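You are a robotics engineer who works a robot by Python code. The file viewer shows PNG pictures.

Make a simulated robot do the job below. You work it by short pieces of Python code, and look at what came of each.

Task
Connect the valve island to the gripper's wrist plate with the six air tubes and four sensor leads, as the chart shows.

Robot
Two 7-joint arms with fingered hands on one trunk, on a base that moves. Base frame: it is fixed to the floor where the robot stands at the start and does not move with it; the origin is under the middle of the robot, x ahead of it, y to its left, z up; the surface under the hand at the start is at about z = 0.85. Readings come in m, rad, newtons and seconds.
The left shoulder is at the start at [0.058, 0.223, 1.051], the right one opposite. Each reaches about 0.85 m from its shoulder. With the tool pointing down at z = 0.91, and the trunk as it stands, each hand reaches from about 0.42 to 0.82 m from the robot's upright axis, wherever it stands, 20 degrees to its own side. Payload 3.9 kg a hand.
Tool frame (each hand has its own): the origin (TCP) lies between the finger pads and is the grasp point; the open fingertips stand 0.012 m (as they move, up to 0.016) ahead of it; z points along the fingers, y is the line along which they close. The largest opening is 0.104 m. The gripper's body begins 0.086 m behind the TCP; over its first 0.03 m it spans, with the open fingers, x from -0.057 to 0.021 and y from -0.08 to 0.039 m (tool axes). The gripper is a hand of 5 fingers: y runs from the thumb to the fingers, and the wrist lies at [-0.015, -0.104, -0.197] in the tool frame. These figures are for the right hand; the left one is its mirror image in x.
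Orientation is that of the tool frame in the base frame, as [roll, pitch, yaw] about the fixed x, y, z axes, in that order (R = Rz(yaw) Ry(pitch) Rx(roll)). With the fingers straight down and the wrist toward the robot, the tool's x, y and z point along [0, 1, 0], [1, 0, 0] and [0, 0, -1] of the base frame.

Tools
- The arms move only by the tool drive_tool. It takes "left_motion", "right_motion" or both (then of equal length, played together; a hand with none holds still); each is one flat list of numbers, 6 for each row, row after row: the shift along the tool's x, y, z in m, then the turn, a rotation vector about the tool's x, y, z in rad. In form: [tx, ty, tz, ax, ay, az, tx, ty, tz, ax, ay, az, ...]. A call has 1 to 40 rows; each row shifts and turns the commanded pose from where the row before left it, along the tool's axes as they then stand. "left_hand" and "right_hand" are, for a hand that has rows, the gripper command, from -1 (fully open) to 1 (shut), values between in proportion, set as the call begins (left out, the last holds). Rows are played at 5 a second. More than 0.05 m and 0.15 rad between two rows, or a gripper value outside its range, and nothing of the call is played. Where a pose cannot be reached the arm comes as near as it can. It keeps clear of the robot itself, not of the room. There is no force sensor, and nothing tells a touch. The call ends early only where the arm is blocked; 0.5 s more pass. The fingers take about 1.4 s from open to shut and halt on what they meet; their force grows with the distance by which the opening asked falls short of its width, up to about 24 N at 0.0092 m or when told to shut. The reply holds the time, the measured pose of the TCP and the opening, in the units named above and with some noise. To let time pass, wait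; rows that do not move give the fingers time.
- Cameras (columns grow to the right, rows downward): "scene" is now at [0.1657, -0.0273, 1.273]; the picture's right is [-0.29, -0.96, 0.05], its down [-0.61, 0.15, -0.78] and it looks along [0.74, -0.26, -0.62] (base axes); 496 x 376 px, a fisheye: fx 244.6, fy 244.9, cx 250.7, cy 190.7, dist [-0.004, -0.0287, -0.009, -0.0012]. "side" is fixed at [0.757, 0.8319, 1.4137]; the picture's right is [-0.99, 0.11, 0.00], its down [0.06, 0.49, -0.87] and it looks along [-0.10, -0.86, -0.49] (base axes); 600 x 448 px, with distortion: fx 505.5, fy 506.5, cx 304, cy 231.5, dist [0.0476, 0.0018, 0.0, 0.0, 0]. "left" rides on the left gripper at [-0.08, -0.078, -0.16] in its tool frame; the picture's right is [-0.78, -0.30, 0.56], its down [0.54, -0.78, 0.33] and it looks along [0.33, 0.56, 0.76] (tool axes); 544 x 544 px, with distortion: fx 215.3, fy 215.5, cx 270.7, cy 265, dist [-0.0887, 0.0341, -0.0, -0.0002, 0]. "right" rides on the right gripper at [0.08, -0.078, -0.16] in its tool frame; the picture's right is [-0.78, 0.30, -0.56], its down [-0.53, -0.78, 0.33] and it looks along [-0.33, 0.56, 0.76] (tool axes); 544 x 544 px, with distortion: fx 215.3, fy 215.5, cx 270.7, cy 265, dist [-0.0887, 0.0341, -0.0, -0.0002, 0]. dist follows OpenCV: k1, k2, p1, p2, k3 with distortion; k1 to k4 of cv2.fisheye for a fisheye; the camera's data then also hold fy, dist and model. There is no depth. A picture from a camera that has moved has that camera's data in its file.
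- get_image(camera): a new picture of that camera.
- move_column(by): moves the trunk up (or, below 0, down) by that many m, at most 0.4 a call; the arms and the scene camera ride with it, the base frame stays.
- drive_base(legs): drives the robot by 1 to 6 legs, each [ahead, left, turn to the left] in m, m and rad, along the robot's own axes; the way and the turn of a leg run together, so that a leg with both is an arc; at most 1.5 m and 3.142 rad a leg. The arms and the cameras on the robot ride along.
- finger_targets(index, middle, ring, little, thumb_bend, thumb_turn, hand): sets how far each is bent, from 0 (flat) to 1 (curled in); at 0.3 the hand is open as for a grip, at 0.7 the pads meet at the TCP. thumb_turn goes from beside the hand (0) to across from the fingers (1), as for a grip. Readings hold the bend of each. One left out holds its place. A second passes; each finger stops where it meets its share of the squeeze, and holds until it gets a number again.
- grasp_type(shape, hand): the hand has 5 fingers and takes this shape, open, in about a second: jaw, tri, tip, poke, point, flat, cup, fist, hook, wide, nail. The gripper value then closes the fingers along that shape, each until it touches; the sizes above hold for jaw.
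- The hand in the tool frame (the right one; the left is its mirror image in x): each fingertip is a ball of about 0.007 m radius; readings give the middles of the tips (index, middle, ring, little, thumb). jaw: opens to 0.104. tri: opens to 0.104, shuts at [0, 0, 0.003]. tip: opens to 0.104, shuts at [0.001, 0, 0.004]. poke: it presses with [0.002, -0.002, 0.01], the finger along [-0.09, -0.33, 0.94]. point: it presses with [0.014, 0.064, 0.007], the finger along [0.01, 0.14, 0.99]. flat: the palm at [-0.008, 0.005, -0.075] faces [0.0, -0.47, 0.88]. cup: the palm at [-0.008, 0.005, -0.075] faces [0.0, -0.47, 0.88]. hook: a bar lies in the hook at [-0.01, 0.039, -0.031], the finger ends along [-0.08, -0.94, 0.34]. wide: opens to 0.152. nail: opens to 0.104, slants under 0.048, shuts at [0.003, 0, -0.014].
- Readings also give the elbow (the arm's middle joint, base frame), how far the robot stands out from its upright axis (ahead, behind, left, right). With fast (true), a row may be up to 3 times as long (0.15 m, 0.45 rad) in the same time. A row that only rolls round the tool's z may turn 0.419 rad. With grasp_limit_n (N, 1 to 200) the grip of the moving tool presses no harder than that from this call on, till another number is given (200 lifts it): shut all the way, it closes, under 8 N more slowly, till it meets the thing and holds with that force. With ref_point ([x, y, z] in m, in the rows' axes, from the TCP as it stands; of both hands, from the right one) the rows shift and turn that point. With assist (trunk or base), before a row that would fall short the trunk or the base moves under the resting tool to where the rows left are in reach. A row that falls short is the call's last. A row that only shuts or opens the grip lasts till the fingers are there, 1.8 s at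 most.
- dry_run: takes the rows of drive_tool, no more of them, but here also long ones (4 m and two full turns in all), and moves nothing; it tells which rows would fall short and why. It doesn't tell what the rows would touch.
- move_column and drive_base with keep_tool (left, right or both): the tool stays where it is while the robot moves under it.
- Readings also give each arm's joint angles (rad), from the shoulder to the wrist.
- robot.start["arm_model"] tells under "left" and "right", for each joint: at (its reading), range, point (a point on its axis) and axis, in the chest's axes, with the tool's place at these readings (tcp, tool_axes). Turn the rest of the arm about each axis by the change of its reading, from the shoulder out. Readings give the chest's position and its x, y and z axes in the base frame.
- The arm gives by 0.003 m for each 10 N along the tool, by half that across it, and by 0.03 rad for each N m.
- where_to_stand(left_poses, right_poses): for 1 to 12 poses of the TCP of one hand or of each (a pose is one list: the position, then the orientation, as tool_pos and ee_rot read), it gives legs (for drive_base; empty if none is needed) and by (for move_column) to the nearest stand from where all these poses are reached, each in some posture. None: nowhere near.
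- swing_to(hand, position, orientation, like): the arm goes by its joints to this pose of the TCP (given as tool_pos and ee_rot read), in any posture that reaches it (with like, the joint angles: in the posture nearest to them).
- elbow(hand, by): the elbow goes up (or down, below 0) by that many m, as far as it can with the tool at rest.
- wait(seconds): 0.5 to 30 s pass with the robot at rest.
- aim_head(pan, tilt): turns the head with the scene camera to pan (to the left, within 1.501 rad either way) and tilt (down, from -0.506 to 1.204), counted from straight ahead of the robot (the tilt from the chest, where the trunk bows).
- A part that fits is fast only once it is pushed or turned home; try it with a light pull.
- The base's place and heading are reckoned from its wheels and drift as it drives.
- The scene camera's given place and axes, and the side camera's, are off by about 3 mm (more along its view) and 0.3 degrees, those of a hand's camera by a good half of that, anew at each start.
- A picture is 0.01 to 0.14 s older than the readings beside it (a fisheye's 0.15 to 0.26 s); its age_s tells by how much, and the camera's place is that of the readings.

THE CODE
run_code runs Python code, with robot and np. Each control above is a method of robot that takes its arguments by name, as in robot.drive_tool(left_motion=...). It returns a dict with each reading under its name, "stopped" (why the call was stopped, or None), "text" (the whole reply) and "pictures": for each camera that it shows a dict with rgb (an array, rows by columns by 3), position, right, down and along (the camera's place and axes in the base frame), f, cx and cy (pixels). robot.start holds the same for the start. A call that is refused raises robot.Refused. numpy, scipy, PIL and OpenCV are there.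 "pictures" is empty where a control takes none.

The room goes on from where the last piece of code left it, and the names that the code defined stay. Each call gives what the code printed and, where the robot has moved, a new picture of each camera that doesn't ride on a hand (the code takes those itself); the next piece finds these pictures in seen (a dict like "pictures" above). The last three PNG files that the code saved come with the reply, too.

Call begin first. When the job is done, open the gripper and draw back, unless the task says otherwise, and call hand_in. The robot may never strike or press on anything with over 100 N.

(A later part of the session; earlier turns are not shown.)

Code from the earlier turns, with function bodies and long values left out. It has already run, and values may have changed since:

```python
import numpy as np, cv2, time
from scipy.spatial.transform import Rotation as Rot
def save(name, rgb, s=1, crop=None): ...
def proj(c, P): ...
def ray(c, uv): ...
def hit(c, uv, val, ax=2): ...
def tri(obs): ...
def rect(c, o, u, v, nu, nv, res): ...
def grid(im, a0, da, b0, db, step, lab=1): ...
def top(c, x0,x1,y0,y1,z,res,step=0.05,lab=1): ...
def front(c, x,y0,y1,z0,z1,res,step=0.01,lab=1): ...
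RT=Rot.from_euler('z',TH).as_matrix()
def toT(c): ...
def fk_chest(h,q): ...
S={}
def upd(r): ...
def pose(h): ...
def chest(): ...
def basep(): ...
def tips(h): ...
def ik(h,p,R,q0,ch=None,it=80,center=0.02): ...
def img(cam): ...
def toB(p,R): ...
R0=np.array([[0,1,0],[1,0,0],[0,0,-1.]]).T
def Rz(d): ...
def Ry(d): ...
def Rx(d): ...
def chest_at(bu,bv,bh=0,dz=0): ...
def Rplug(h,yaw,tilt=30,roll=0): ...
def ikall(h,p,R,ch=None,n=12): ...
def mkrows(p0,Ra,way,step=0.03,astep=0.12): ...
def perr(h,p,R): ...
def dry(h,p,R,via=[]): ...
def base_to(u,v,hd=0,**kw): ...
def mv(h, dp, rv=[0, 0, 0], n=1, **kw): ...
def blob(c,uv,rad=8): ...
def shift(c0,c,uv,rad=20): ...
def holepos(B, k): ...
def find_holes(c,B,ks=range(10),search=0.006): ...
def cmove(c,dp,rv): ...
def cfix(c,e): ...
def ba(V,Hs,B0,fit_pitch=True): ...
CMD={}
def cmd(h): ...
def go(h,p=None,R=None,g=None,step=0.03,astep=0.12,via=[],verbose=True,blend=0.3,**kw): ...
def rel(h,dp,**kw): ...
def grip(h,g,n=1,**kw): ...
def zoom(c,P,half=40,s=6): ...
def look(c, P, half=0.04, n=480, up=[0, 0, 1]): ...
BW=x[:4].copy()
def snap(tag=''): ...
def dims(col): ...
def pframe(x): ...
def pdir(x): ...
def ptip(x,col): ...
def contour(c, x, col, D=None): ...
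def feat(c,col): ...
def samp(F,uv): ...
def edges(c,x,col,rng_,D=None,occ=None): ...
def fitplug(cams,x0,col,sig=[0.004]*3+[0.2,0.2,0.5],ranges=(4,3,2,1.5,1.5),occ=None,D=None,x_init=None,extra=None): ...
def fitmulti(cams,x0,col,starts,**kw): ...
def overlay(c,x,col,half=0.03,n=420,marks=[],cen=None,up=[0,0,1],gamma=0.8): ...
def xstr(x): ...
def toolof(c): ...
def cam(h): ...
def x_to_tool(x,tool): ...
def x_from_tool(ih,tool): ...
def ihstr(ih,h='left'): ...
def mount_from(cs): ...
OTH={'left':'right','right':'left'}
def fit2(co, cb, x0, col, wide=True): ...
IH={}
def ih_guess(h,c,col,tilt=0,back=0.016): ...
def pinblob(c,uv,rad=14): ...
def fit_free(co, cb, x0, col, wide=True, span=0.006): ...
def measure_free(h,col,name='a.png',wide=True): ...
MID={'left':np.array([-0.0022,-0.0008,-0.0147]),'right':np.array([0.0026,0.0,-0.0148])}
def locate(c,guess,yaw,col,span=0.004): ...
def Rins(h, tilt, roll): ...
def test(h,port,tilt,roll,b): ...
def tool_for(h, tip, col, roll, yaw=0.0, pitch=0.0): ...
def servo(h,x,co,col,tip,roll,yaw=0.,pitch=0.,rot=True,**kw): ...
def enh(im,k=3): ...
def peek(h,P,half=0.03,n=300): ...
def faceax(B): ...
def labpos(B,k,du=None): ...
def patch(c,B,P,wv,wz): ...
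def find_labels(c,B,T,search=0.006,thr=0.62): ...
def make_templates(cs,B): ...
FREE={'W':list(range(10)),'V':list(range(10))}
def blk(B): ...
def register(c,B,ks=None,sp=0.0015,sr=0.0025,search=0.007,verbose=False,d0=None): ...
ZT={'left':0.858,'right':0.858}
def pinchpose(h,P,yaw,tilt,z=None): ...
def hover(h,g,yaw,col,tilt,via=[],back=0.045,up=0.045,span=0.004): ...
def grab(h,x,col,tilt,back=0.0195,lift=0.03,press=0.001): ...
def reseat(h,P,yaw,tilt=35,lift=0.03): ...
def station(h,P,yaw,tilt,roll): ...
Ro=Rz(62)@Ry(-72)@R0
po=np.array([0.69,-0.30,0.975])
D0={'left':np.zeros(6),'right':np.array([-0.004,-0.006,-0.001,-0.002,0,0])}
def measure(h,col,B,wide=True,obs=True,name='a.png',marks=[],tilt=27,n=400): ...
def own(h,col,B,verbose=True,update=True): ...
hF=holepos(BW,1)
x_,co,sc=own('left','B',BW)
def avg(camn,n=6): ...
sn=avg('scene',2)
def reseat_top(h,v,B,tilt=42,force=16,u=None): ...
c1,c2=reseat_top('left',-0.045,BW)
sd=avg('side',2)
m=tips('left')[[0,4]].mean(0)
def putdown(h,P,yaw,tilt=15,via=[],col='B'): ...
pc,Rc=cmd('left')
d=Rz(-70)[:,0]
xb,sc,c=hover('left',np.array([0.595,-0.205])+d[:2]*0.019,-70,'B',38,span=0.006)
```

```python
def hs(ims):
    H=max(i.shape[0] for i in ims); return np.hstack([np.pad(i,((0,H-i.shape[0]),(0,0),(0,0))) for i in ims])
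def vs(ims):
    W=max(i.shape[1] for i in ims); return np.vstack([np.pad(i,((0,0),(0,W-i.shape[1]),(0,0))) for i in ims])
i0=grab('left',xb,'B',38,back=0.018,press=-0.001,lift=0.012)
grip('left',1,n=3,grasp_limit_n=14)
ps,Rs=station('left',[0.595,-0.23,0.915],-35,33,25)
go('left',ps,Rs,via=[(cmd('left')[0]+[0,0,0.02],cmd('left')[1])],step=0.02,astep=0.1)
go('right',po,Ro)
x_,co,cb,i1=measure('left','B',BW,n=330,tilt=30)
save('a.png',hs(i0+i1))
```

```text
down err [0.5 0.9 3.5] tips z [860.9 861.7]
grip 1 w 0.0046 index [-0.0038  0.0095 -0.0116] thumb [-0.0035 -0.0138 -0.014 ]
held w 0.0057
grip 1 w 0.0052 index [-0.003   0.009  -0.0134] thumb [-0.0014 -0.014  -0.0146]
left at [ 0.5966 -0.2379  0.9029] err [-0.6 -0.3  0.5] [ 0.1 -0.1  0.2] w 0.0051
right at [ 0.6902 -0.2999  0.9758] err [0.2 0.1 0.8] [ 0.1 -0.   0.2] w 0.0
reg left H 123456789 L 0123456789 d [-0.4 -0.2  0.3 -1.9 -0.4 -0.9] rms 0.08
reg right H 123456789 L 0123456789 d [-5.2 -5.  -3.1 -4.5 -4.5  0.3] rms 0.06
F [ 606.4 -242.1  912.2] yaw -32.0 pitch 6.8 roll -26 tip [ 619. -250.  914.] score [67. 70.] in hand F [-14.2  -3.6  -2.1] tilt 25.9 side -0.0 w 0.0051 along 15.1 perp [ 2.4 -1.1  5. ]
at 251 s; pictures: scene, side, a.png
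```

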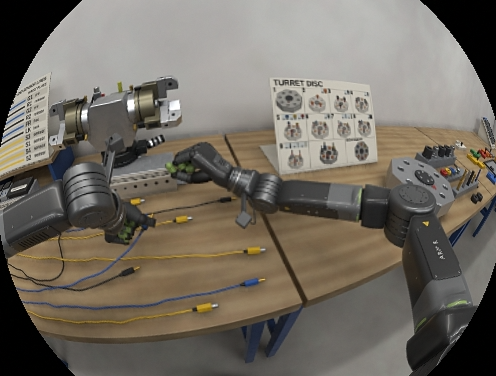

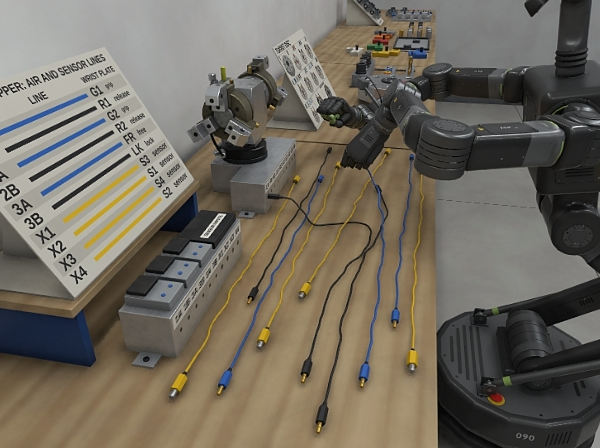

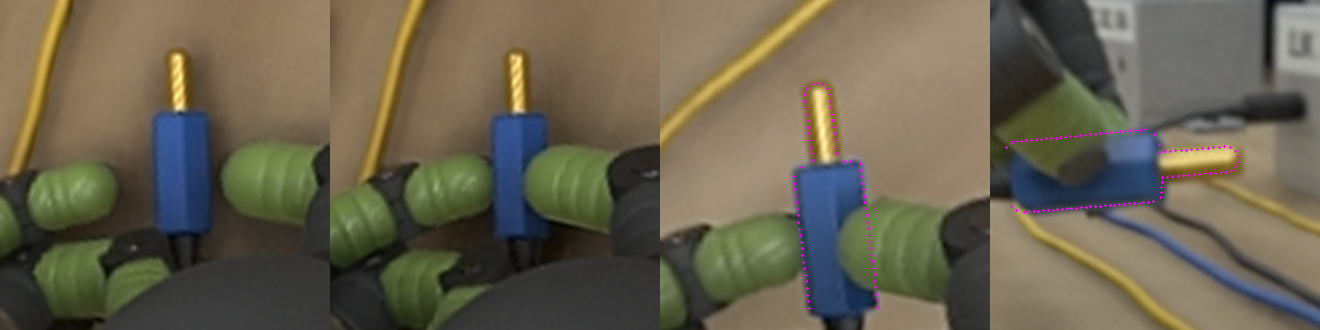

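```python
p2,R2=tool_for('left',hF+[-0.035,0,0.010],'B',-17,0.4)
go('right',[0.66,-0.45,1.0],Ro,verbose=False)
go('left',p2,R2,via=[tool_for('left',[0.67,-0.12,0.915],'B',5,-15)],step=0.02,astep=0.1)
print(S['left_joint angles'],RT.T@np.array(S['left_elbow']))
x_,co,sc=own('left','B',BW,update=False); print('tip-hole',(ptip(x_,'B')-hF)*1000)
sd0=avg('side',6)
# register the side camera on the label strip and the holes by a 2D shift
def side_reg(c,B,ks):
    g=cv2.GaussianBlur(c['rgb'].astype(np.float32).mean(2),(0,0),0.5); best=[]
    uv=proj(c,holepos(B,np.array(ks))); 
    for du in np.arange(-4,4.01,0.1):
        for dv in np.arange(-4,4.01,0.1):
            U=uv+[du,dv]; best.append((float((samp(g,U[None])-0.5*samp(g,(U+[1.6,0.3])[None])-0.5*samp(g,(U-[1.6,0.3])[None])).mean()),du,dv))
    best.sort(); return best[0]
b=side_reg(sd0,BW,range(1,10)); print(b)
SIDE={'W':np.array(b[1:])}
def sidecam(B,n=4):
    c=avg('side',n); c['cx']=c['cx']+SIDE[blk(B)][0]; c['cy']=c['cy']+SIDE[blk(B)][1]; return c
sd=sidecam(BW)
save('a.png',hs([overlay(co,x_,'B',0.04,500,marks=[hF],up=[1,0,0]),overlay(sd,x_,'B',0.05,500,marks=[holepos(BW,k) for k in range(6)])]))
```

```text
left at [ 0.7055 -0.0361  0.8927] err [ 0.9 -0.5  1.5] [-0.   0.2  0.3] w 0.0044
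[1.908, 0.431, -1.911, 1.407, 0.873, -1.868, 2.566] [0.4103 0.039  1.0937]
reg left H 12345 L 01234 d [-0.3  0.8  1.7 -1.9 -0.5  0.7] rms 0.05
 own F [716.9 -39.3 899.9] yaw 8.6 pitch -1.1 roll 14 score 67 in hand F [-13.6  -1.4  -1.4] tilt 29.4 side 7.3 tip moved [1.2 4.1 1.5] w 0.0044
tip-hole [-34.8355   4.1677  11.6753]
(-20.493019104003906, np.float64(0.1000000000000032), np.float64(-1.4999999999999978))
at 255 s; pictures: scene, side, a.png
```

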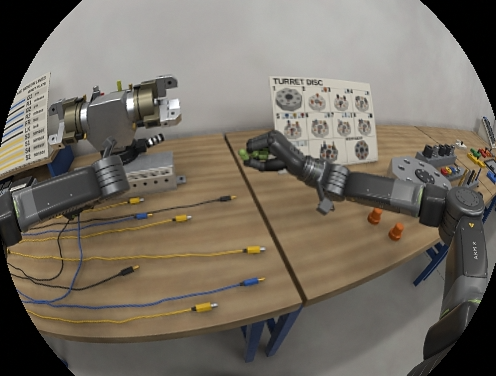

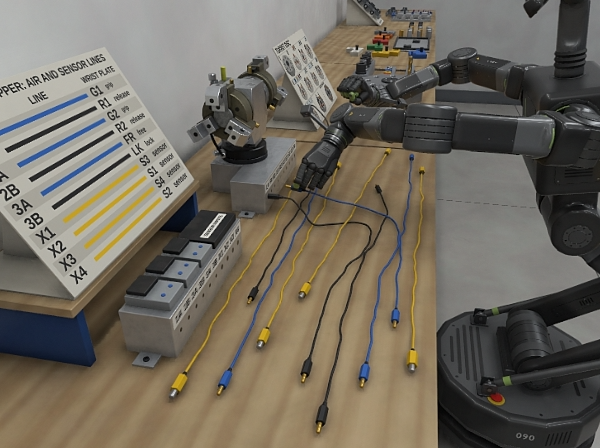

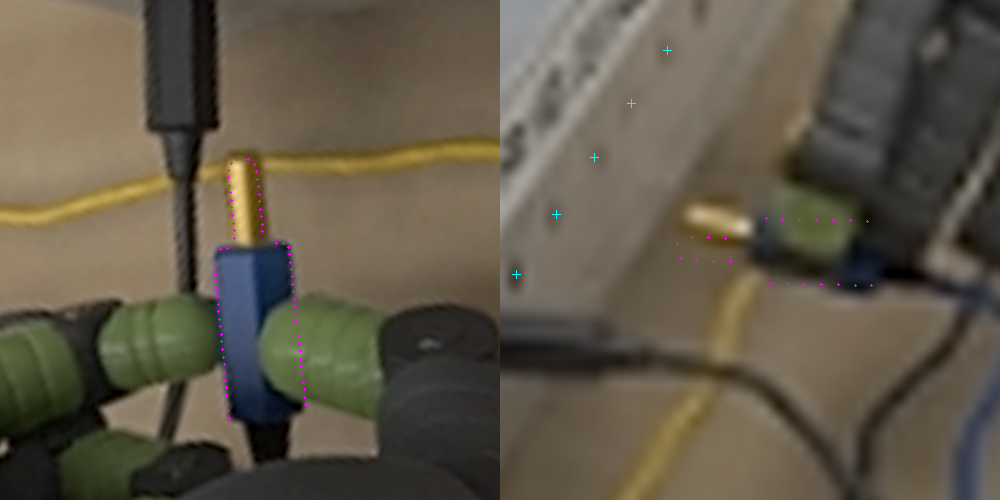

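```python
lib13 = r'''
DELTA={'K':0.0056,'B':0.0056,'Y':0.0050}
def joint(h,col,B,second='side',verbose=True,search=True,reg=True,co=None,cb=None):
    if co is None:
        co=cam(h)
        if reg: co=register(co,B,verbose=verbose,d0=D0[h])
    if cb is None:
        cb=sidecam(B) if second=='side' else register(cam(OTH[h]),B,verbose=verbose,d0=D0[OTH[h]],sp=0.003,sr=0.004)
    tl=toolof(co); x0=x_from_tool(IH[h] if h in IH else ih_guess(h,co,col,15,0.017),tl)
    m=tl[0]+tl[1]@((co['tips'][0]+co['tips'][4])/2); ya=tl[1][:,1]; zt=tl[1][:,2]
    def offs(z):
        d=pdir(z); w=z[:3]-m; w=w-d*(w@d); za=np.cross(d,ya); za=za/np.linalg.norm(za)*np.sign(za@zt); return w@za,w@ya
    def extra(z):
        a,b=offs(z); return np.array([(a-DELTA[col])/0.0007,(b+0.0008*(1 if h=='left' else 1))/0.0015])*0.5
    R=pframe(x0); st=[np.zeros(6)]
    if search: st+=[np.r_[R@[a,b,0],yy,0,0] for a in (-0.003,0.003) for b,yy in((-0.0025,-0.15),(0.0025,0.15))]
    x1,sc=fitmulti([co],x0,col,st,sig=[0.003]*3+[0.15,0.15,0.3],ranges=(3,2,1.5),extra=extra)
    r=x1[:3]-co['position']; r/=np.linalg.norm(r); d=pdir(x1); n=np.cross(d,r); n/=np.linalg.norm(n); s0=(x1[:3]-m)@d; P0=x1[:3]-d*s0
    best=None
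    for a in (np.radians([-21,-14,-7,0,7,14,21]) if search else np.radians([-4,0,4])):
        Q=Rot.from_rotvec(n*a).as_matrix(); e=Rot.from_matrix(Q@pframe(x1)).as_euler('ZYX'); xx=np.r_[P0+Q@d*s0,e[0],-e[1],e[2]]
        xx,_=fitplug([co],xx,col,sig=[0.001]*3+[0.02,0.02,0.3],ranges=(2,1.5),extra=extra)
        xx,sc=fitplug([co,cb],xx,col,sig=[0.003]*3+[0.2,0.2,0.3],ranges=(1.5,1.2,1.2),extra=extra)
        v=sc[0]*0.5+sc[1]-0.5*(extra(xx)**2).sum()
        if best is None or v>best[0]: best=(v,xx,sc)
    _,x,sc=best; IH[h]=x_to_tool(x,tl)
    if verbose: print(' ',xstr(x),'score',np.round(sc),ihstr(IH[h],h),'offs',np.round(np.array(offs(x))*1000,1),'w',S[h+'_grip_width'])
    return x,co,cb,sc
def show(x,col,co,cb,H,n=400,half=0.035):
    return [overlay(co,x,col,half,n,marks=[H],up=[1,0,0]),overlay(cb,x,col,half,n,marks=[H])]
def aim(h,x,co,col,tip,roll,mintilt=24,maxp=12,yaw=0.4,**kw):
    # level plug first, then tilt the hand about its closing axis (at the pin tip) up to mintilt
    p,R=tool_for(h,tip,col,roll,yaw,0); d=IH[h][1][:,0]; sx=-1 if h=='left' else 1; t=np.degrees(np.arctan2(d[2],sx*d[0])); ex=float(np.clip(mintilt-t,0,maxp))
    Q=Rot.from_rotvec(R[:,1]*np.radians(ex)*(-1 if h=='left' else 1)).as_matrix(); p=tip+Q@(p-tip); R=Q@R
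    pt,Rt=toolof(co); pc,Rc=cmd(h); kw.setdefault('verbose',False); kw.setdefault('step',0.01); kw.setdefault('astep',0.06)
    go(h,pc+(p-pt),R@Rt.T@Rc,blend=0,**kw); return ex
'''
open('lib13.py','w').write(lib13); exec(lib13)
t0=time.time(); x_,co,cb,sc=joint('left','B',BW); print(time.time()-t0,'tip-hole',(ptip(x_,'B')-hF)*1000)
save('a.png',hs(show(x_,'B',co,cb,hF,500)))
```

```text
reg left H 12345 L 01234 d [-0.3  0.8  1.7 -1.9 -0.5  0.7] rms 0.06
  F [716.5 -41.8 902.5] yaw -2.8 pitch 12.0 roll 10 score [67. 19.] in hand F [-14.6  -3.   -4.4] tilt 13.4 side 0.2 offs [ 6.9 -1.1] w 0.0044
7.395160675048828 tip-hole [-35.3365  -1.2665  17.6672]
at 255 s; pictures: a.png
```

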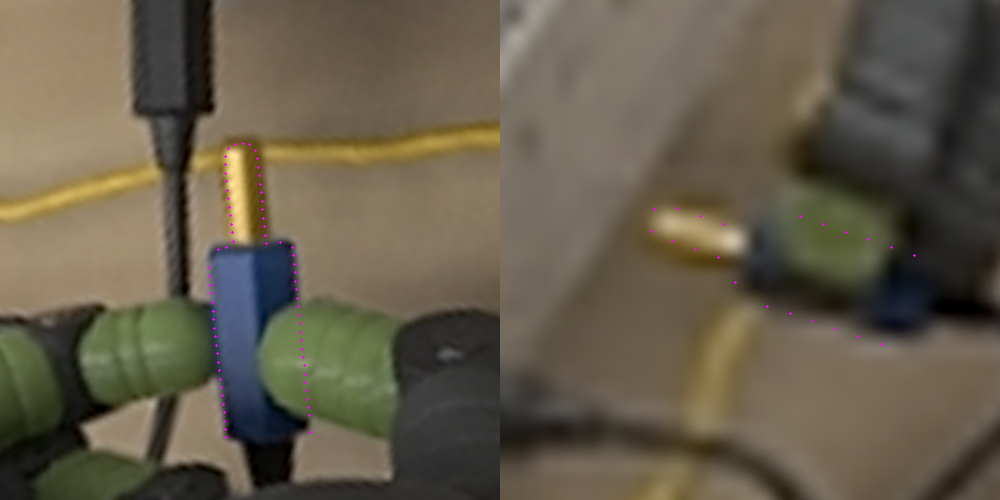

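```python
nW=faceax(BW)[2]
print('extra',aim('left',x_,co,'B',hF-nW*0.010,-17))
x_,co,cb,sc=joint('left','B',BW,search=False); print('tip-hole',(ptip(x_,'B')-hF)*1000); i1=show(x_,'B',co,cb,hF)
print(S['left_joint angles'])
save('a.png',hs(i1+[cv2.resize(co['rgb'],(400,400))]))
```

```text
extra 10.588192655968315
reg left H 2345 L 01234 d [-0.3 -0.2  1.3 -2.3 -1.  -1.5] rms 0.1
  F [740.7 -39.3 883.3] yaw -6.9 pitch 15.6 roll 7 score [65. 13.] in hand F [-13.6  -1.9  -2.5] tilt 7.3 side -2.0 offs [10.4  0.5] w 0.0044
tip-hole [-11.4777   0.1989  -0.608 ]
[1.862, 0.37, -1.911, 1.248, 0.86, -1.801, 2.496]
at 256 s; pictures: scene, side, a.png
```

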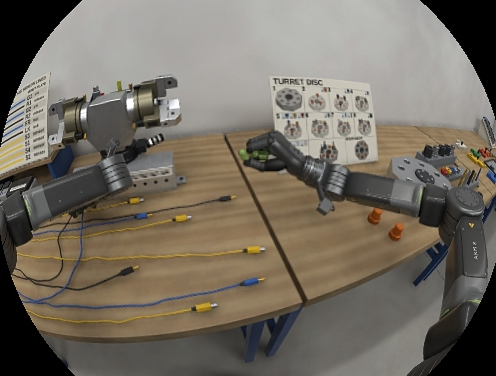

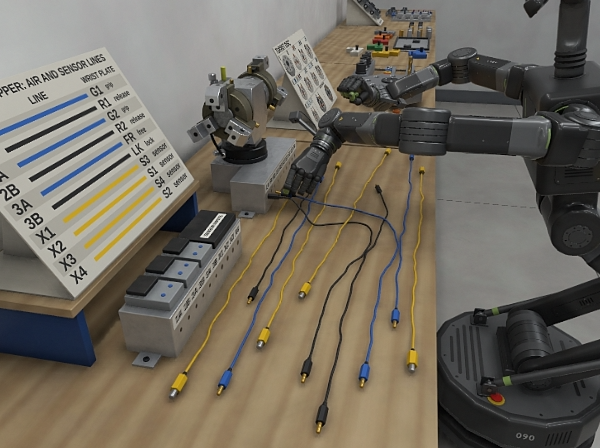

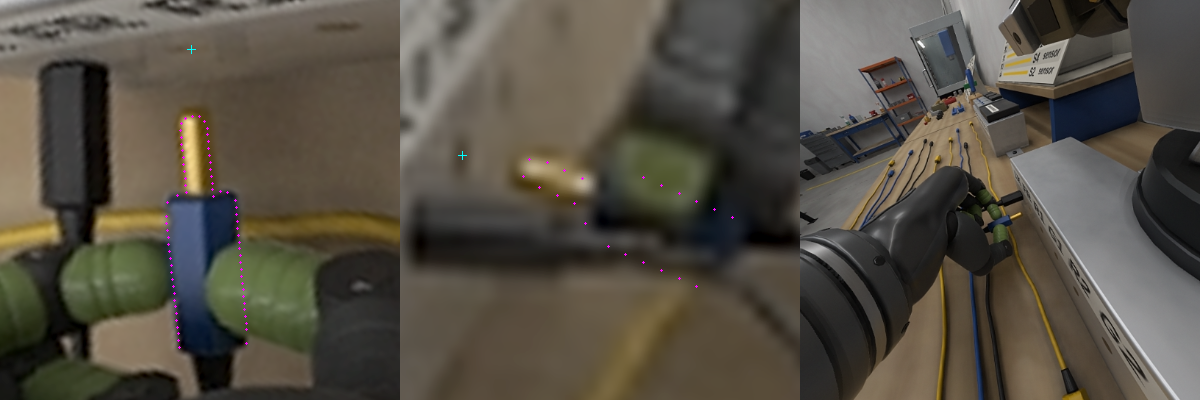

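```python
lib14 = r'''
DELTA={'K':0.006,'B':0.006,'Y':0.0052}
BIAS={'air':0.0,'sen':0.0}
def ownfit(co,h,col,search=True):
    tl=toolof(co); x0=x_from_tool(IH[h] if h in IH else ih_guess(h,co,col,15,0.017),tl)
    m=tl[0]+tl[1]@((co['tips'][0]+co['tips'][4])/2); ya=tl[1][:,1]; zt=tl[1][:,2]
    R=pframe(x0); st=[np.zeros(6)]
    if search: st+=[np.r_[R@[a,b,0],yy,0,0] for a in (-0.003,0.003) for b,yy in((-0.0025,-0.15),(0.0025,0.15))]
    r0=x0[:3]-co['position']; r0/=np.linalg.norm(r0); d0=pdir(x0); q=r0-d0*(r0@d0); q/=np.linalg.norm(q)
    def hold(z): return np.array([(z[:3]-x0[:3])@r0/0.00003,(pdir(z)-d0)@q/0.001])
    x1,sc=fitmulti([co],x0,col,st,sig=[0.004]*3+[0.2,0.2,0.3],ranges=(3,2,1.5,1.5),extra=hold)
    # all poses that look the same: pinch point on the viewing plane at the known depth, pin middle along its ray
    C=co['position']; d=pdir(x1); n=np.cross(d,x1[:3]-C); n/=np.linalg.norm(n)
    za=np.cross(d,ya); za=za/np.linalg.norm(za)*np.sign(za@zt)
    P0=np.linalg.solve(np.array([n,za,d]),np.array([n@C,za@m+DELTA[col],d@m]))
    rF=x1[:3]-C; rF/=np.linalg.norm(rF)
    def fam(a):
        Q=Rot.from_rotvec(n*a).as_matrix(); dd=Q@d; s=np.linalg.lstsq(np.stack([dd,-rF],1),C-P0,rcond=None)[0][0]
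        e=Rot.from_matrix(Q@pframe(x1)).as_euler('ZYX'); return np.r_[P0+dd*s,e[0],-e[1],e[2]]
    return fam,sc[0],tl,m
def ridge(c,x,col,smax=None):
    if 'rg' not in c:
        I=cv2.GaussianBlur(c['rgb'].astype(np.float32),(0,0),0.5); gold=0.5*(I[...,0]+I[...,1])-I[...,2]; c['rg']=(gold+0.4*I.mean(2),gold,I[...,2]-0.5*I[...,0])
    d=pdir(x); r=x[:3]-c['position']; r/=np.linalg.norm(r); e=np.cross(d,r); e/=np.linalg.norm(e); e*=np.sign(e[2])
    def one(F,ss,w,b):
        P=x[:3]+np.array(ss)[:,None]*d+e*b; f=lambda o: samp(F,proj(c,P+e*o)[None]).mean()
        return (f(0)+f(w*0.22)+f(-w*0.22))/3-0.5*(f(w)+f(-w))
    if col!='Y': return one(c['rg'][0],np.linspace(0.004,smax or 0.012,7),0.0055,BIAS['air'])
    return one(c['rg'][1],np.linspace(-0.005,-0.001,5),0.011,BIAS['sen'])*0.5+one(c['rg'][2],np.linspace(0.003,smax or 0.008,5),0.007,BIAS['sen'])
def joint(h,col,B,verbose=True,search=True,reg=True,co=None,cb=None,span=25):
    if co is None:
        co=cam(h)
        if reg: co=register(co,B,verbose=verbose,d0=D0[h])
    if cb is None: cb=sidecam(B)
    fam,sc,tl,m=ownfit(co,h,col,search)
    A=np.radians(np.arange(-span,span+0.1,0.5)); v=np.array([ridge(cb,fam(a),col) for a in A]); j=v.argmax(); x=fam(A[j]); IH[h]=x_to_tool(x,tl)
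    if verbose: print(' ',xstr(x),'score %d ridge %.0f at %.1f'%(sc,v[j],np.degrees(A[j])),ihstr(IH[h],h),'w',S[h+'_grip_width'])
    return x,co,cb,(sc,v[j])
'''
open('lib14.py','w').write(lib14); exec(lib14)
IH['left']=ih_guess('left',co,'B',13,0.015)
x_,co,cb,sc=joint('left','B',BW); print('tip-hole',(ptip(x_,'B')-hF)*1000); i1=show(x_,'B',co,cb,hF,500,0.03)
save('a.png',hs(i1))
```

```text
reg left H 2345 L 01234 d [-0.3 -0.2  1.3 -2.2 -1.  -1.6] rms 0.1
  F [740.4 -41.  885.1] yaw -0.2 pitch 7.4 roll 11 score 64 ridge 39 at 11.0 in hand F [-14.3  -3.   -4.6] tilt 17.1 side 1.7 w 0.0044
tip-hole [-11.2269   0.1802  -0.8894]
at 256 s; pictures: a.png
```

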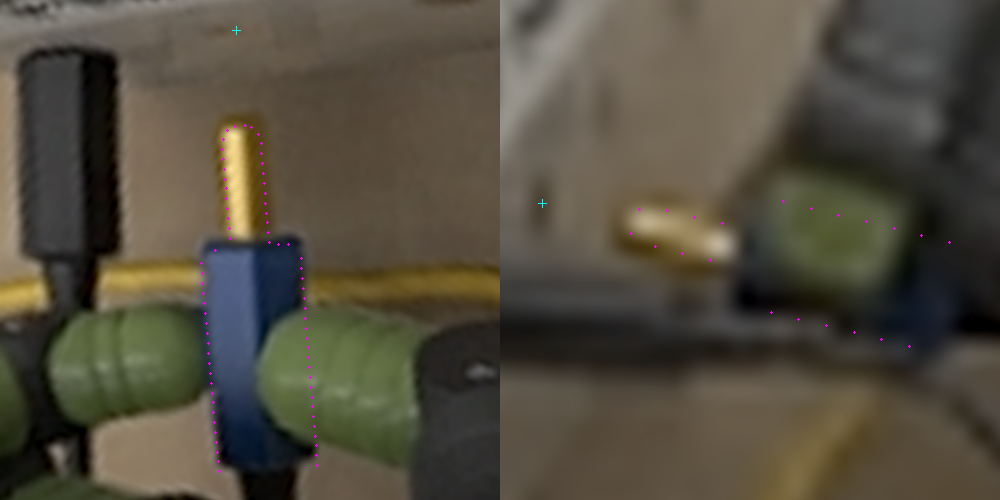

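```python
rel('left',hF-nW*0.004-ptip(x_,'B'),step=0.004,verbose=False)
x_,co,cb,sc=joint('left','B',BW,search=False,span=10); print('tip-hole',(ptip(x_,'B')-hF)*1000); i1=show(x_,'B',co,cb,hF,360,0.03)
e=hF-ptip(x_,'B'); lat=e-nW*(e@nW)
if np.linalg.norm(lat)<0.0025:
    rel('left',lat+nW*0.001,step=0.003,verbose=False); rel('left',nW*(e@nW+0.003),step=0.002,verbose=False); print(perr('left',*CMD['left'])[0])
    x2,co,cb,sc=joint('left','B',BW,search=False,span=10); print('tip-hole',(ptip(x2,'B')-hF)*1000); i1+=show(x2,'B',co,cb,hF,360,0.03)
save('a.png',hs(i1))
```

```text
reg left H 2345 L 01234 d [-0.3 -0.1  1.9 -2.9 -0.4 -1.2] rms 0.06
  F [747.4 -41.7 886.3] yaw -0.8 pitch 8.9 roll 9 score 60 ridge 33 at -1.5 in hand F [-14.8  -3.2  -4.8] tilt 15.5 side 1.6 w 0.0044
tip-hole [-4.3125 -0.7015  0.645 ]
[-1.4217 -0.5555  1.8686]
reg left H 345 L 1234 d [-0.   0.2  1.4 -2.  -0.4 -1.2] rms 0.14
  F [754.4 -41.3 886.7] yaw -1.0 pitch 9.4 roll 7 score 49 ridge 30 at -0.5 in hand F [-14.4  -3.5  -4.6] tilt 15.0 side 1.5 w 0.0042
tip-hole [ 2.6991 -0.3031  1.2541]
at 259 s; pictures: scene, side, a.png
```

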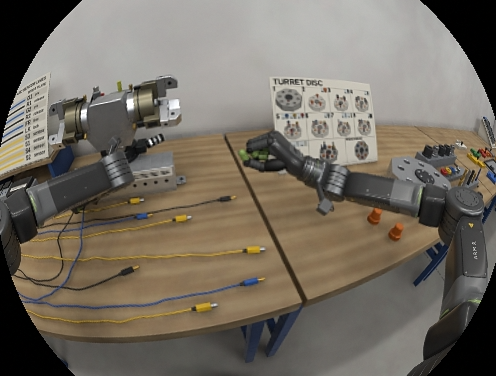

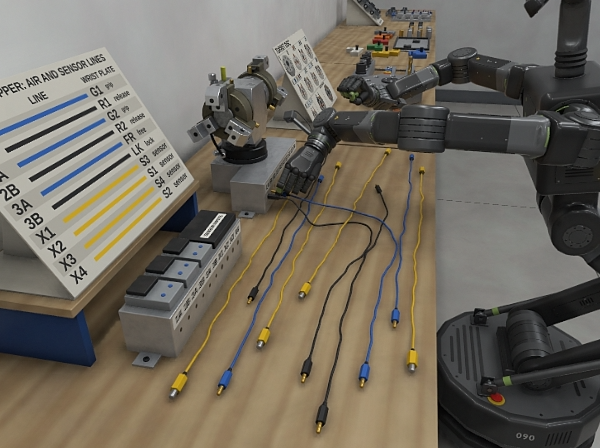

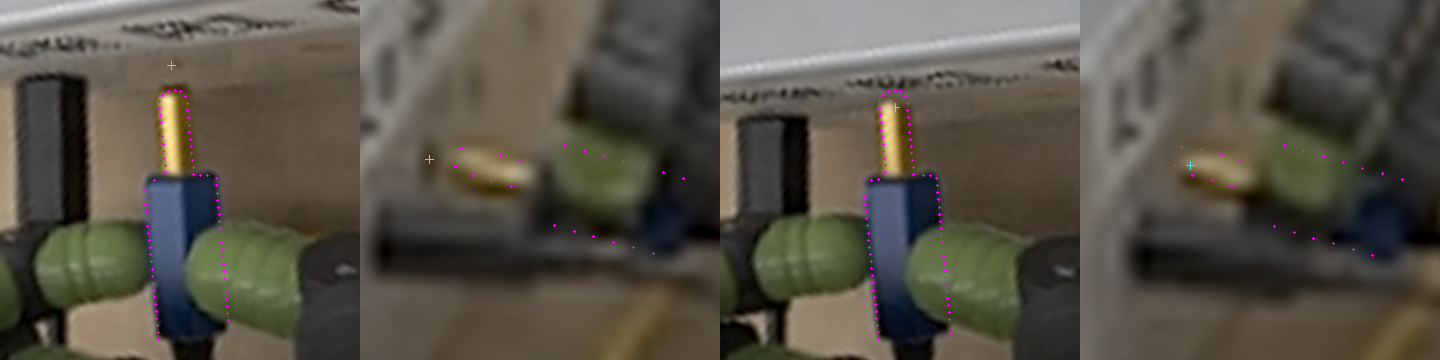

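```python
def peek2(h,H,n=270,half=0.028,side=False):
    co=cam(h); e,ea=perr(h,*CMD[h]); m=co['tool'][0]+co['tool'][1]@MID[h]
    print('err',np.round(e,1),'pinch-hole',np.round((m-H)*1000,1),'w',S[h+'_grip_width'])
    a=look(co,H-[0.014,0,0],half,n,up=[1,0,0])
    return np.vstack([a,look(sidecam(BW if H[1]<0.1 else BV,2),H-[0.014,0,0],half,n)]) if side else a
ims=[]
rel('left',nW*0.0015+[0,0,0.002],verbose=False); rel('left',nW*0.0015+[0,0,0.002],verbose=False); ims.append(peek2('left',hF,side=True))
grip('left',1,n=2,grasp_limit_n=22)
for i in range(4):
    rel('left',nW*0.003,step=0.0015,verbose=False); ims.append(peek2('left',hF,side=True))
save('a.png',hs(ims))
```

```text
err [-2.2 -0.2 -0.8] pinch-hole [-24.3   1.9   3.8] w 0.0037
grip 1 w 0.0037 index [-0.003   0.0084 -0.013 ] thumb [-0.0022 -0.0128 -0.014 ]
err [-2.  -0.2 -2.3] pinch-hole [-21.    2.    2.3] w 0.0036
err [-4.  -0.3  0.4] pinch-hole [-20.    1.9   5. ] w 0.0036
left at [ 0.752  -0.0352  0.8787] err [-5.4 -1.2 -0.4] [0.1 0.  0.3] w 0.0036
err [-5.4 -1.2 -0.4] pinch-hole [-18.4   1.    4.2] w 0.0036
left at [ 0.755  -0.0348  0.8812] err [-5.3 -0.8  2.1] [0.1 0.1 0.3] w 0.0036
err [-5.3 -0.8  2.1] pinch-hole [-15.4   1.5   6.7] w 0.0036
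at 264 s; pictures: scene, side, a.png
```

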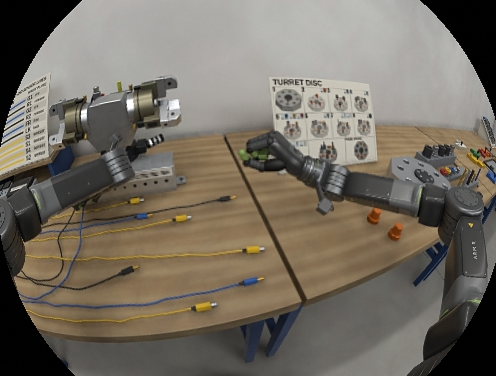

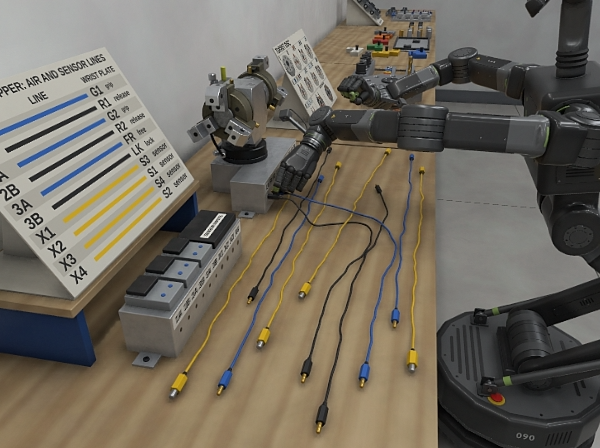

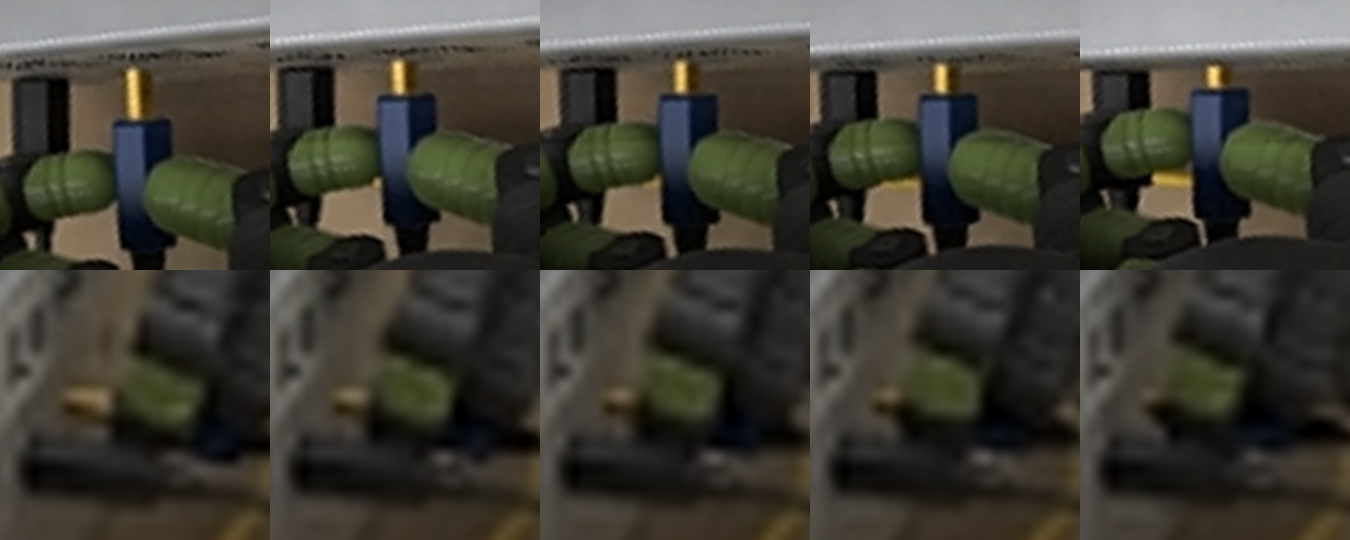

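```python
ims=[]
for i in range(2):
    rel('left',nW*0.002,step=0.002,verbose=False); ims.append(peek2('left',hF,n=350,side=True))
save('a.png',hs(ims))
```

```text
err [-4.2 -1.3  0.5] pinch-hole [-12.3   1.    5.1] w 0.0034
left at [ 0.7592 -0.0358  0.8792] err [-5.2 -1.8  0.1] [0.1 0.  0.1] w 0.0034
err [-5.2 -1.8  0.1] pinch-hole [-11.2   0.5   4.7] w 0.0034
at 265 s; pictures: scene, side, a.png
```

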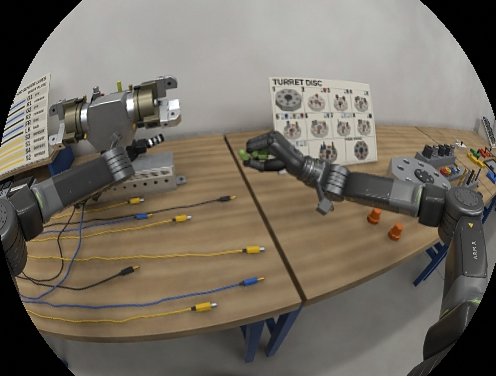

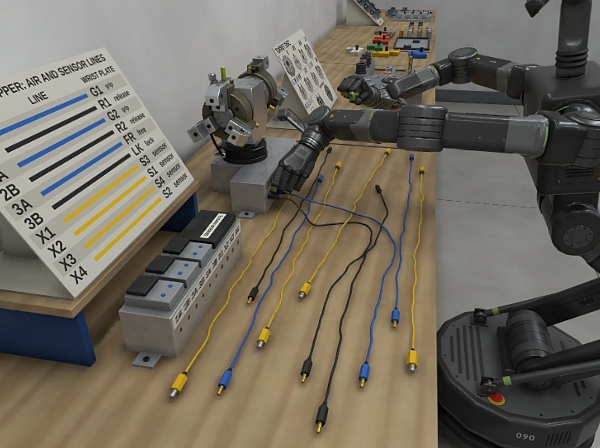

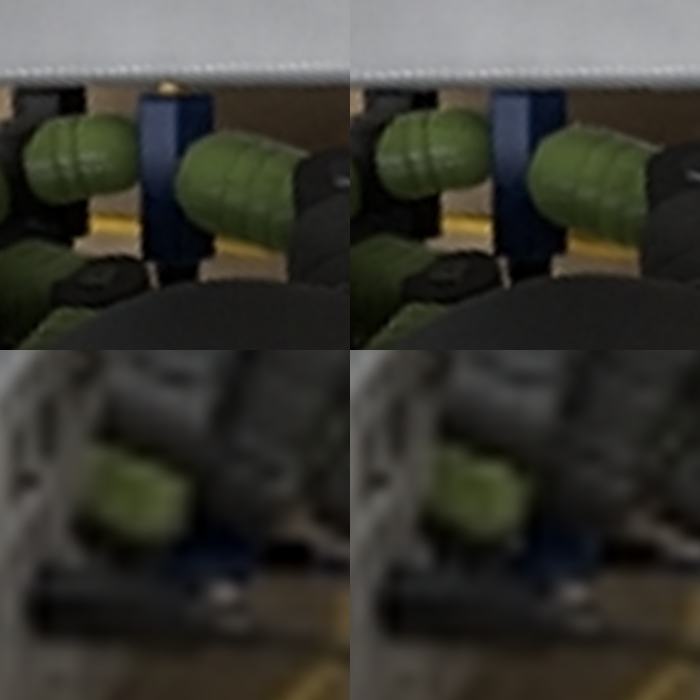

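```python
lib15 = r'''
def release(h,B,k,col,g=None):
    n=faceax(B)[2]; H=holepos(B,k); e,_=perr(h,*CMD[h])
    rel(h,n*min(0,(e@n)/1000+0.0005),step=0.003,verbose=False)
    grip(h,1,n=2,grasp_limit_n=6)
    rel(h,-n*0.0035,step=0.002,verbose=False)
    grip(h,g or (0.56 if col!='Y' else 0.5))
    R=cmd(h)[1]; upv=np.cross(n,R[:,1]); upv*=np.sign(upv[2])
    rel(h,upv*0.02-n*0.002,step=0.007,verbose=False)
    rel(h,-n*0.045+[0,0,0.02],step=0.015,verbose=False)
    if k in FREE[blk(B)]: FREE[blk(B)].remove(k)
    IH.pop(h,None)
    return seat(h,B,k,col)
def seat(h,B,k,col,c=None):
    H=holepos(B,k); c=c or register(cam(h),B,verbose=True,d0=D0[h])
    xs,sc=fitmulti([c],np.r_[H,B[3],0,0.0],col,[[a,0,0,0,0,r] for a in (0,-0.003) for r in (0,0.5)],sig=[0.004,0.0003,0.0001,0.1,0.01,0.5],ranges=(2,1.5,1.5))
    print('seat',k,'gap mm %.1f'%((H-xs[:3])@faceax(B)[2]*1000),xstr(xs),'score',np.round(sc))
    return look(c,H-[0.016,0,0],0.045,420,up=[1,0,0])
'''
open('lib15.py','w').write(lib15); exec(lib15)
rel('left',nW*0.0015,verbose=False); a=peek2('left',hF,n=420)
save('a.png',hs([a,release('left',BW,1,'B')]))
```

```text
left at [ 0.7595 -0.0358  0.8792] err [-6.4 -1.8  0.1] [0.2 0.1 0.2] w 0.0034
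err [-6.4 -1.8  0.1] pinch-hole [-10.9   0.5   4.7] w 0.0034
grip 1 w 0.0037 index [-0.0028  0.0094 -0.0123] thumb [-0.0004 -0.0127 -0.0149]
grip 0.56 w 0.024 index [-0.0019  0.0196 -0.0134] thumb [-0.0016 -0.0193 -0.0149]
reg left H 2345 L 012345 d [ 0.1  0.3  0.8 -1.6 -0.9  0.3] rms 0.08
seat 1 gap mm 0.5 F [766.  -41.1 887.9] yaw 0.0 pitch -0.0 roll -3 score [66.]
at 272 s; pictures: scene, side, a.png
```

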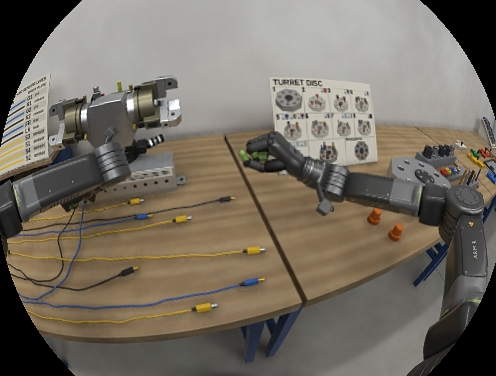

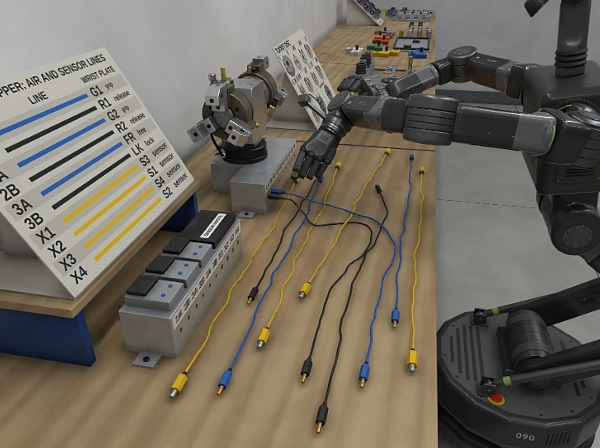

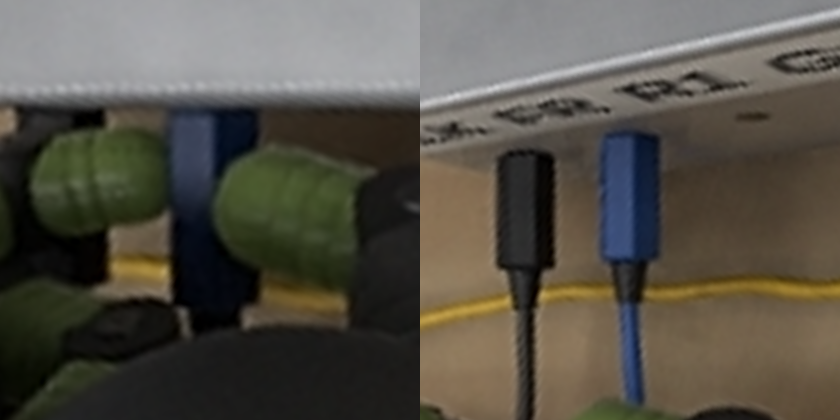

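```python
go('left',[0.60,-0.15,0.96],Rplug('left',-60,22),verbose=False)
LOG={'LK':'K2','FR':'B2'}
for b in [(0.05,-0.30,0,0),(0.05,-0.42,0,0),(0.05,-0.50,0,0),(0.08,-0.45,10,0),(0.08,-0.55,10,0),(0.05,-0.45,0,0.08),(0.08,-0.6,0,0.05)]:
    print(b,'ins',[test('left',holepos(BW,k),24,-18,b)[1:3] for k in (2,5,9)].__repr__().replace('np.float64',''), 'pick',[ (round(e,3),round(m,2)) for q,e,m in [ik('left',*pinchpose('left',P,-90,22),S['left_joint angles'],chest_at(*b)) for P in ([0.696,-0.43],[0.679,-0.2],[0.52,-0.18],[0.445,-0.42],[0.41,-0.32])]].__repr__().replace('np.float64',''))
```

```text
(0.05, -0.3, 0, 0) ins [((0.0), (0.11)), ((0.0), (0.1)), ((0.05), (0.0))] pick [((0.0), (0.42)), ((0.0), (0.91)), ((0.0), (0.26)), ((0.0), (0.41)), ((0.0), (0.07))]
(0.05, -0.42, 0, 0) ins [((0.0), (0.2)), ((0.0), (0.13)), ((0.0), (0.1))] pick [((0.0), (0.76)), ((0.0), (0.94)), ((0.0), (0.32)), ((0.0), (0.13)), ((0.056), (0.0))]
(0.05, -0.5, 0, 0) ins [((0.0), (0.32)), ((0.0), (0.19)), ((0.0), (0.11))] pick [((0.0), (0.96)), ((0.0), (1.03)), ((0.0), (0.44)), ((0.0), (0.02)), ((0.06), (0.0))]
(0.08, -0.45, 10, 0) ins [((0.0), (0.26)), ((0.0), (0.17)), ((0.0), (0.12))] pick [((0.0), (0.63)), ((0.0), (1.0)), ((0.0), (0.38)), ((0.0), (0.12)), ((0.045), (0.0))]
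(0.08, -0.55, 10, 0) ins [((0.0), (0.42)), ((0.0), (0.27)), ((0.0), (0.16))] pick [((0.0), (0.86)), ((0.0), (1.05)), ((0.0), (0.56)), ((0.0), (0.03)), ((0.019), (0.0))]
(0.05, -0.45, 0, 0.08) ins [((0.0), (0.31)), ((0.0), (0.2)), ((0.0), (0.15))] pick [((0.0), (0.81)), ((0.0), (1.02)), ((0.0), (0.42)), ((0.0), (0.16)), ((0.017), (0.0))]
(0.08, -0.6, 0, 0.05) ins [((0.0), (0.5)), ((0.0), (0.31)), ((0.0), (0.12))] pick [((0.0), (0.88)), ((0.0), (1.14)), ((0.0), (0.62)), ((0.027), (0.0)), ((0.005), (0.0))]
at 275 s; pictures: scene, side
```

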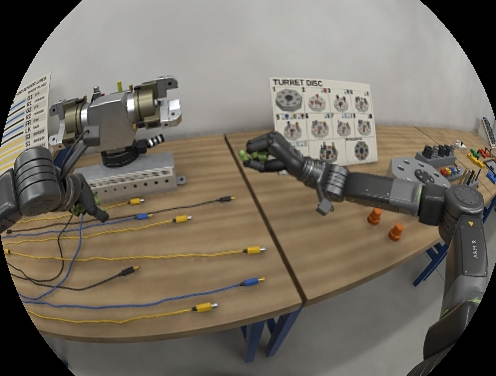

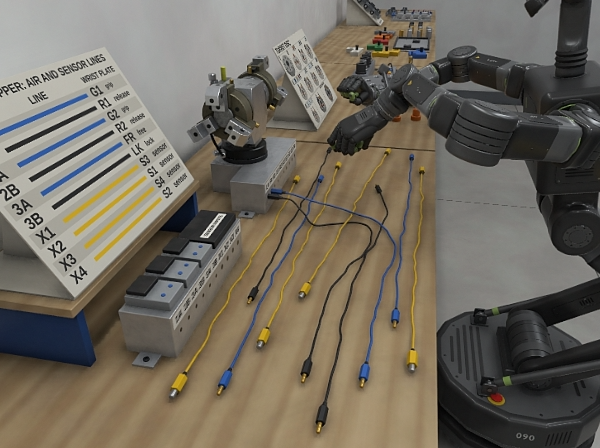

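```python
lib16 = r'''
RT0=RT.copy(); OFF=np.zeros(3)
def PT(p): return RT.T@np.array(p,float)+OFF
def toT(c,fixed=False):
    d=dict(c); R=RT0 if fixed else RT
    for k in ['right','down','along']: d[k]=R.T@np.array(c[k],float)
    d['position']=R.T@np.array(c['position'],float)+(0 if fixed else OFF); return d
def img(cam):
    r=robot.get_image(camera=cam); return toT(r['pictures'][cam],cam=='side')
def pose(h): return PT(S[h+'_tool_pos']), RT.T@Rot.from_euler('xyz',S[h+'_ee_rot']).as_matrix()
def chest(): return PT(S['chest position']), RT.T@np.array(S['chest axes']).T
def basep():
    x,y,a=S['robot x, y, heading']; p=PT([x,y,0]); return np.array([p[0],p[1],a-np.arctan2(RT[1,0],RT[0,0])])
def toB(p,R): return list(RT@(np.array(p)-OFF)), list(Rot.from_matrix(RT@R).as_euler('xyz'))
def anchor(h,B,verbose=True):
    global RT,OFF
    for it in range(2):
        raw=cam(h); c=register(raw,B,sp=0.01,sr=0.01 if it==0 else 0.004,search=0.013 if it==0 else 0.006,verbose=verbose)
        if c['n']<8: print('anchor failed'); return c
        d=c['d']; Rc=Rot.from_euler('z',d[5]).as_matrix(); pc=raw['position']; Hm=holepos(B,4.5)
        # keep the plate's middle where the registration puts it
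        Rf=Rot.from_rotvec(d[3:]).as_matrix(); q=Rf.T@(Hm-pc-d[:3])+pc; dp=Hm-(Rc@(q-pc)+pc); dp[2]=0
        RT=RT@Rc.T; OFF=Rc@(OFF-pc)+pc+dp
    CMD.clear(); print('OFF',np.round(OFF*1000,1),'base',basep()); return register(cam(h),B,verbose=verbose)
def elb(h): return np.round(PT(S[h+'_elbow']),3)
'''
open('lib16.py','w').write(lib16); exec(lib16)
go('right',[0.42,-0.58,1.15],Rz(20)@Ry(-45)@R0,verbose=True)
r=upd(robot.move_column(by=0.06)); print(r['stopped'],S['chest position'],S['chest axes'])
base_to(0.045,-0.475,0); CMD.clear()
go('left',[0.60,-0.20,0.95],Rplug('left',-65,22))
c=anchor('left',BW); print(S['left_joint angles'],elb('left'),elb('right'))
save('a.png',top(c,0.38,0.80,-0.52,0.10,0.853,0.0007))
```

```text
right at [ 0.4228 -0.5789  1.1494] err [ 2.8  1.1 -0.6] [ 0.  -0.   0.6] w 0.0
None [-0.0599, -0.305, 1.1326] [[0.9416, -0.328, -0.0757], [0.329, 0.9443, 0.0008], [0.0712, -0.0256, 0.9971]]
base [ 0.0394 -0.4772 -0.0024] None
left at [ 0.5998 -0.1986  0.9507] err [-0.2  1.4  0.7] [-0.1 -0.   0.3] w 0.0233
reg left H 23456789 L 0123456789 d [ 1.6  2.2  0.1  0.1 -0.9 -0.2] rms 0.09
reg left H 23456789 L 0123456789 d [-0.1 -0.1  0.2  0.2 -0.5  0.1] rms 0.09
OFF [1.9 2.3 0. ] base [ 0.0412 -0.4748 -0.0026]
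reg left H 23456789 L 0123456789 d [-0.1 -0.   0.2  0.2 -0.4 -0. ] rms 0.09
[1.145, 1.026, -0.925, 1.88, 0.901, -1.276, 1.326] [0.242 0.02  1.054] [-0.002 -1.015  1.162]
at 283 s; pictures: scene, side, a.png
```

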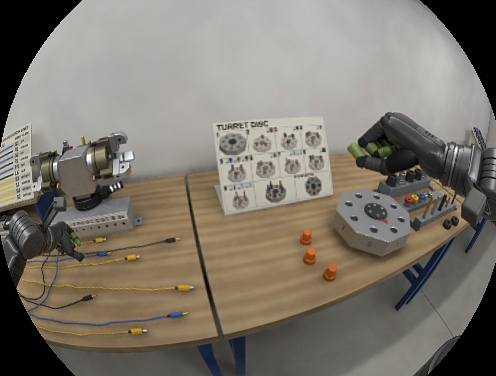

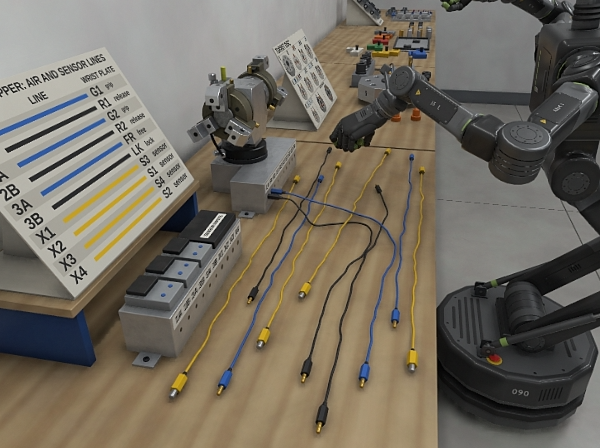

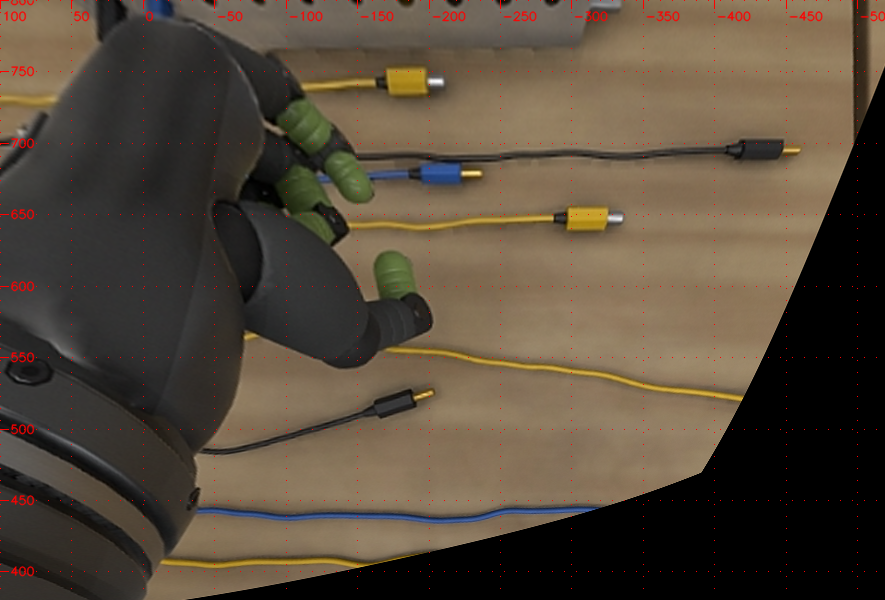

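```python
xb,sc,c=hover('left',[0.695,-0.449],-88,'K',30,via=[(np.array([0.66,-0.36,0.95]),Rplug('left',-85,28))])
i0=[overlay(c,xb,'K',0.036,330,up=pdir(xb))]
if sc>45:
    i0+=grab('left',xb,'K',30,back=0.020,press=0.0,lift=0.02)
    grip('left',1,n=2,grasp_limit_n=9)
save('a.png',hs(i0))
way=[station('left',P,yw,tl,0) for P,yw,tl in [([0.68,-0.38,0.97],-90,45),([0.65,-0.30,1.07],-90,55),([0.56,-0.22,1.08],-105,55),([0.49,-0.15,1.05],-115,50),([0.48,-0.13,0.98],-80,35),([0.56,-0.11,0.94],-30,25)]]
print(dry('left',*way[-1],via=way[:-1]))
```

```text
plug F [ 694.6 -441.2  855. ] yaw -90.3 pitch -0.1 roll 2 score [87.]
down err [0.1 0.1 1.7] tips z [858.  859.7]
grip 1 w 0.0142 index [-0.0036  0.0119 -0.0136] thumb [-0.0023 -0.0161 -0.0149]
held w 0.008
grip 1 w 0.0073 index [-0.0026  0.0099 -0.0134] thumb [-0.0016 -0.0136 -0.0147]
every row is in reach
left fingertips at the last pose, as now bent (base frame): [[0.497, -0.285, 0.94], [0.47, -0.273, 0.971], [0.456, -0.262, 0.971], [0.446, -0.252, 0.971], [0.479, -0.299, 0.94]]
at 291 s; pictures: scene, side, a.png
```

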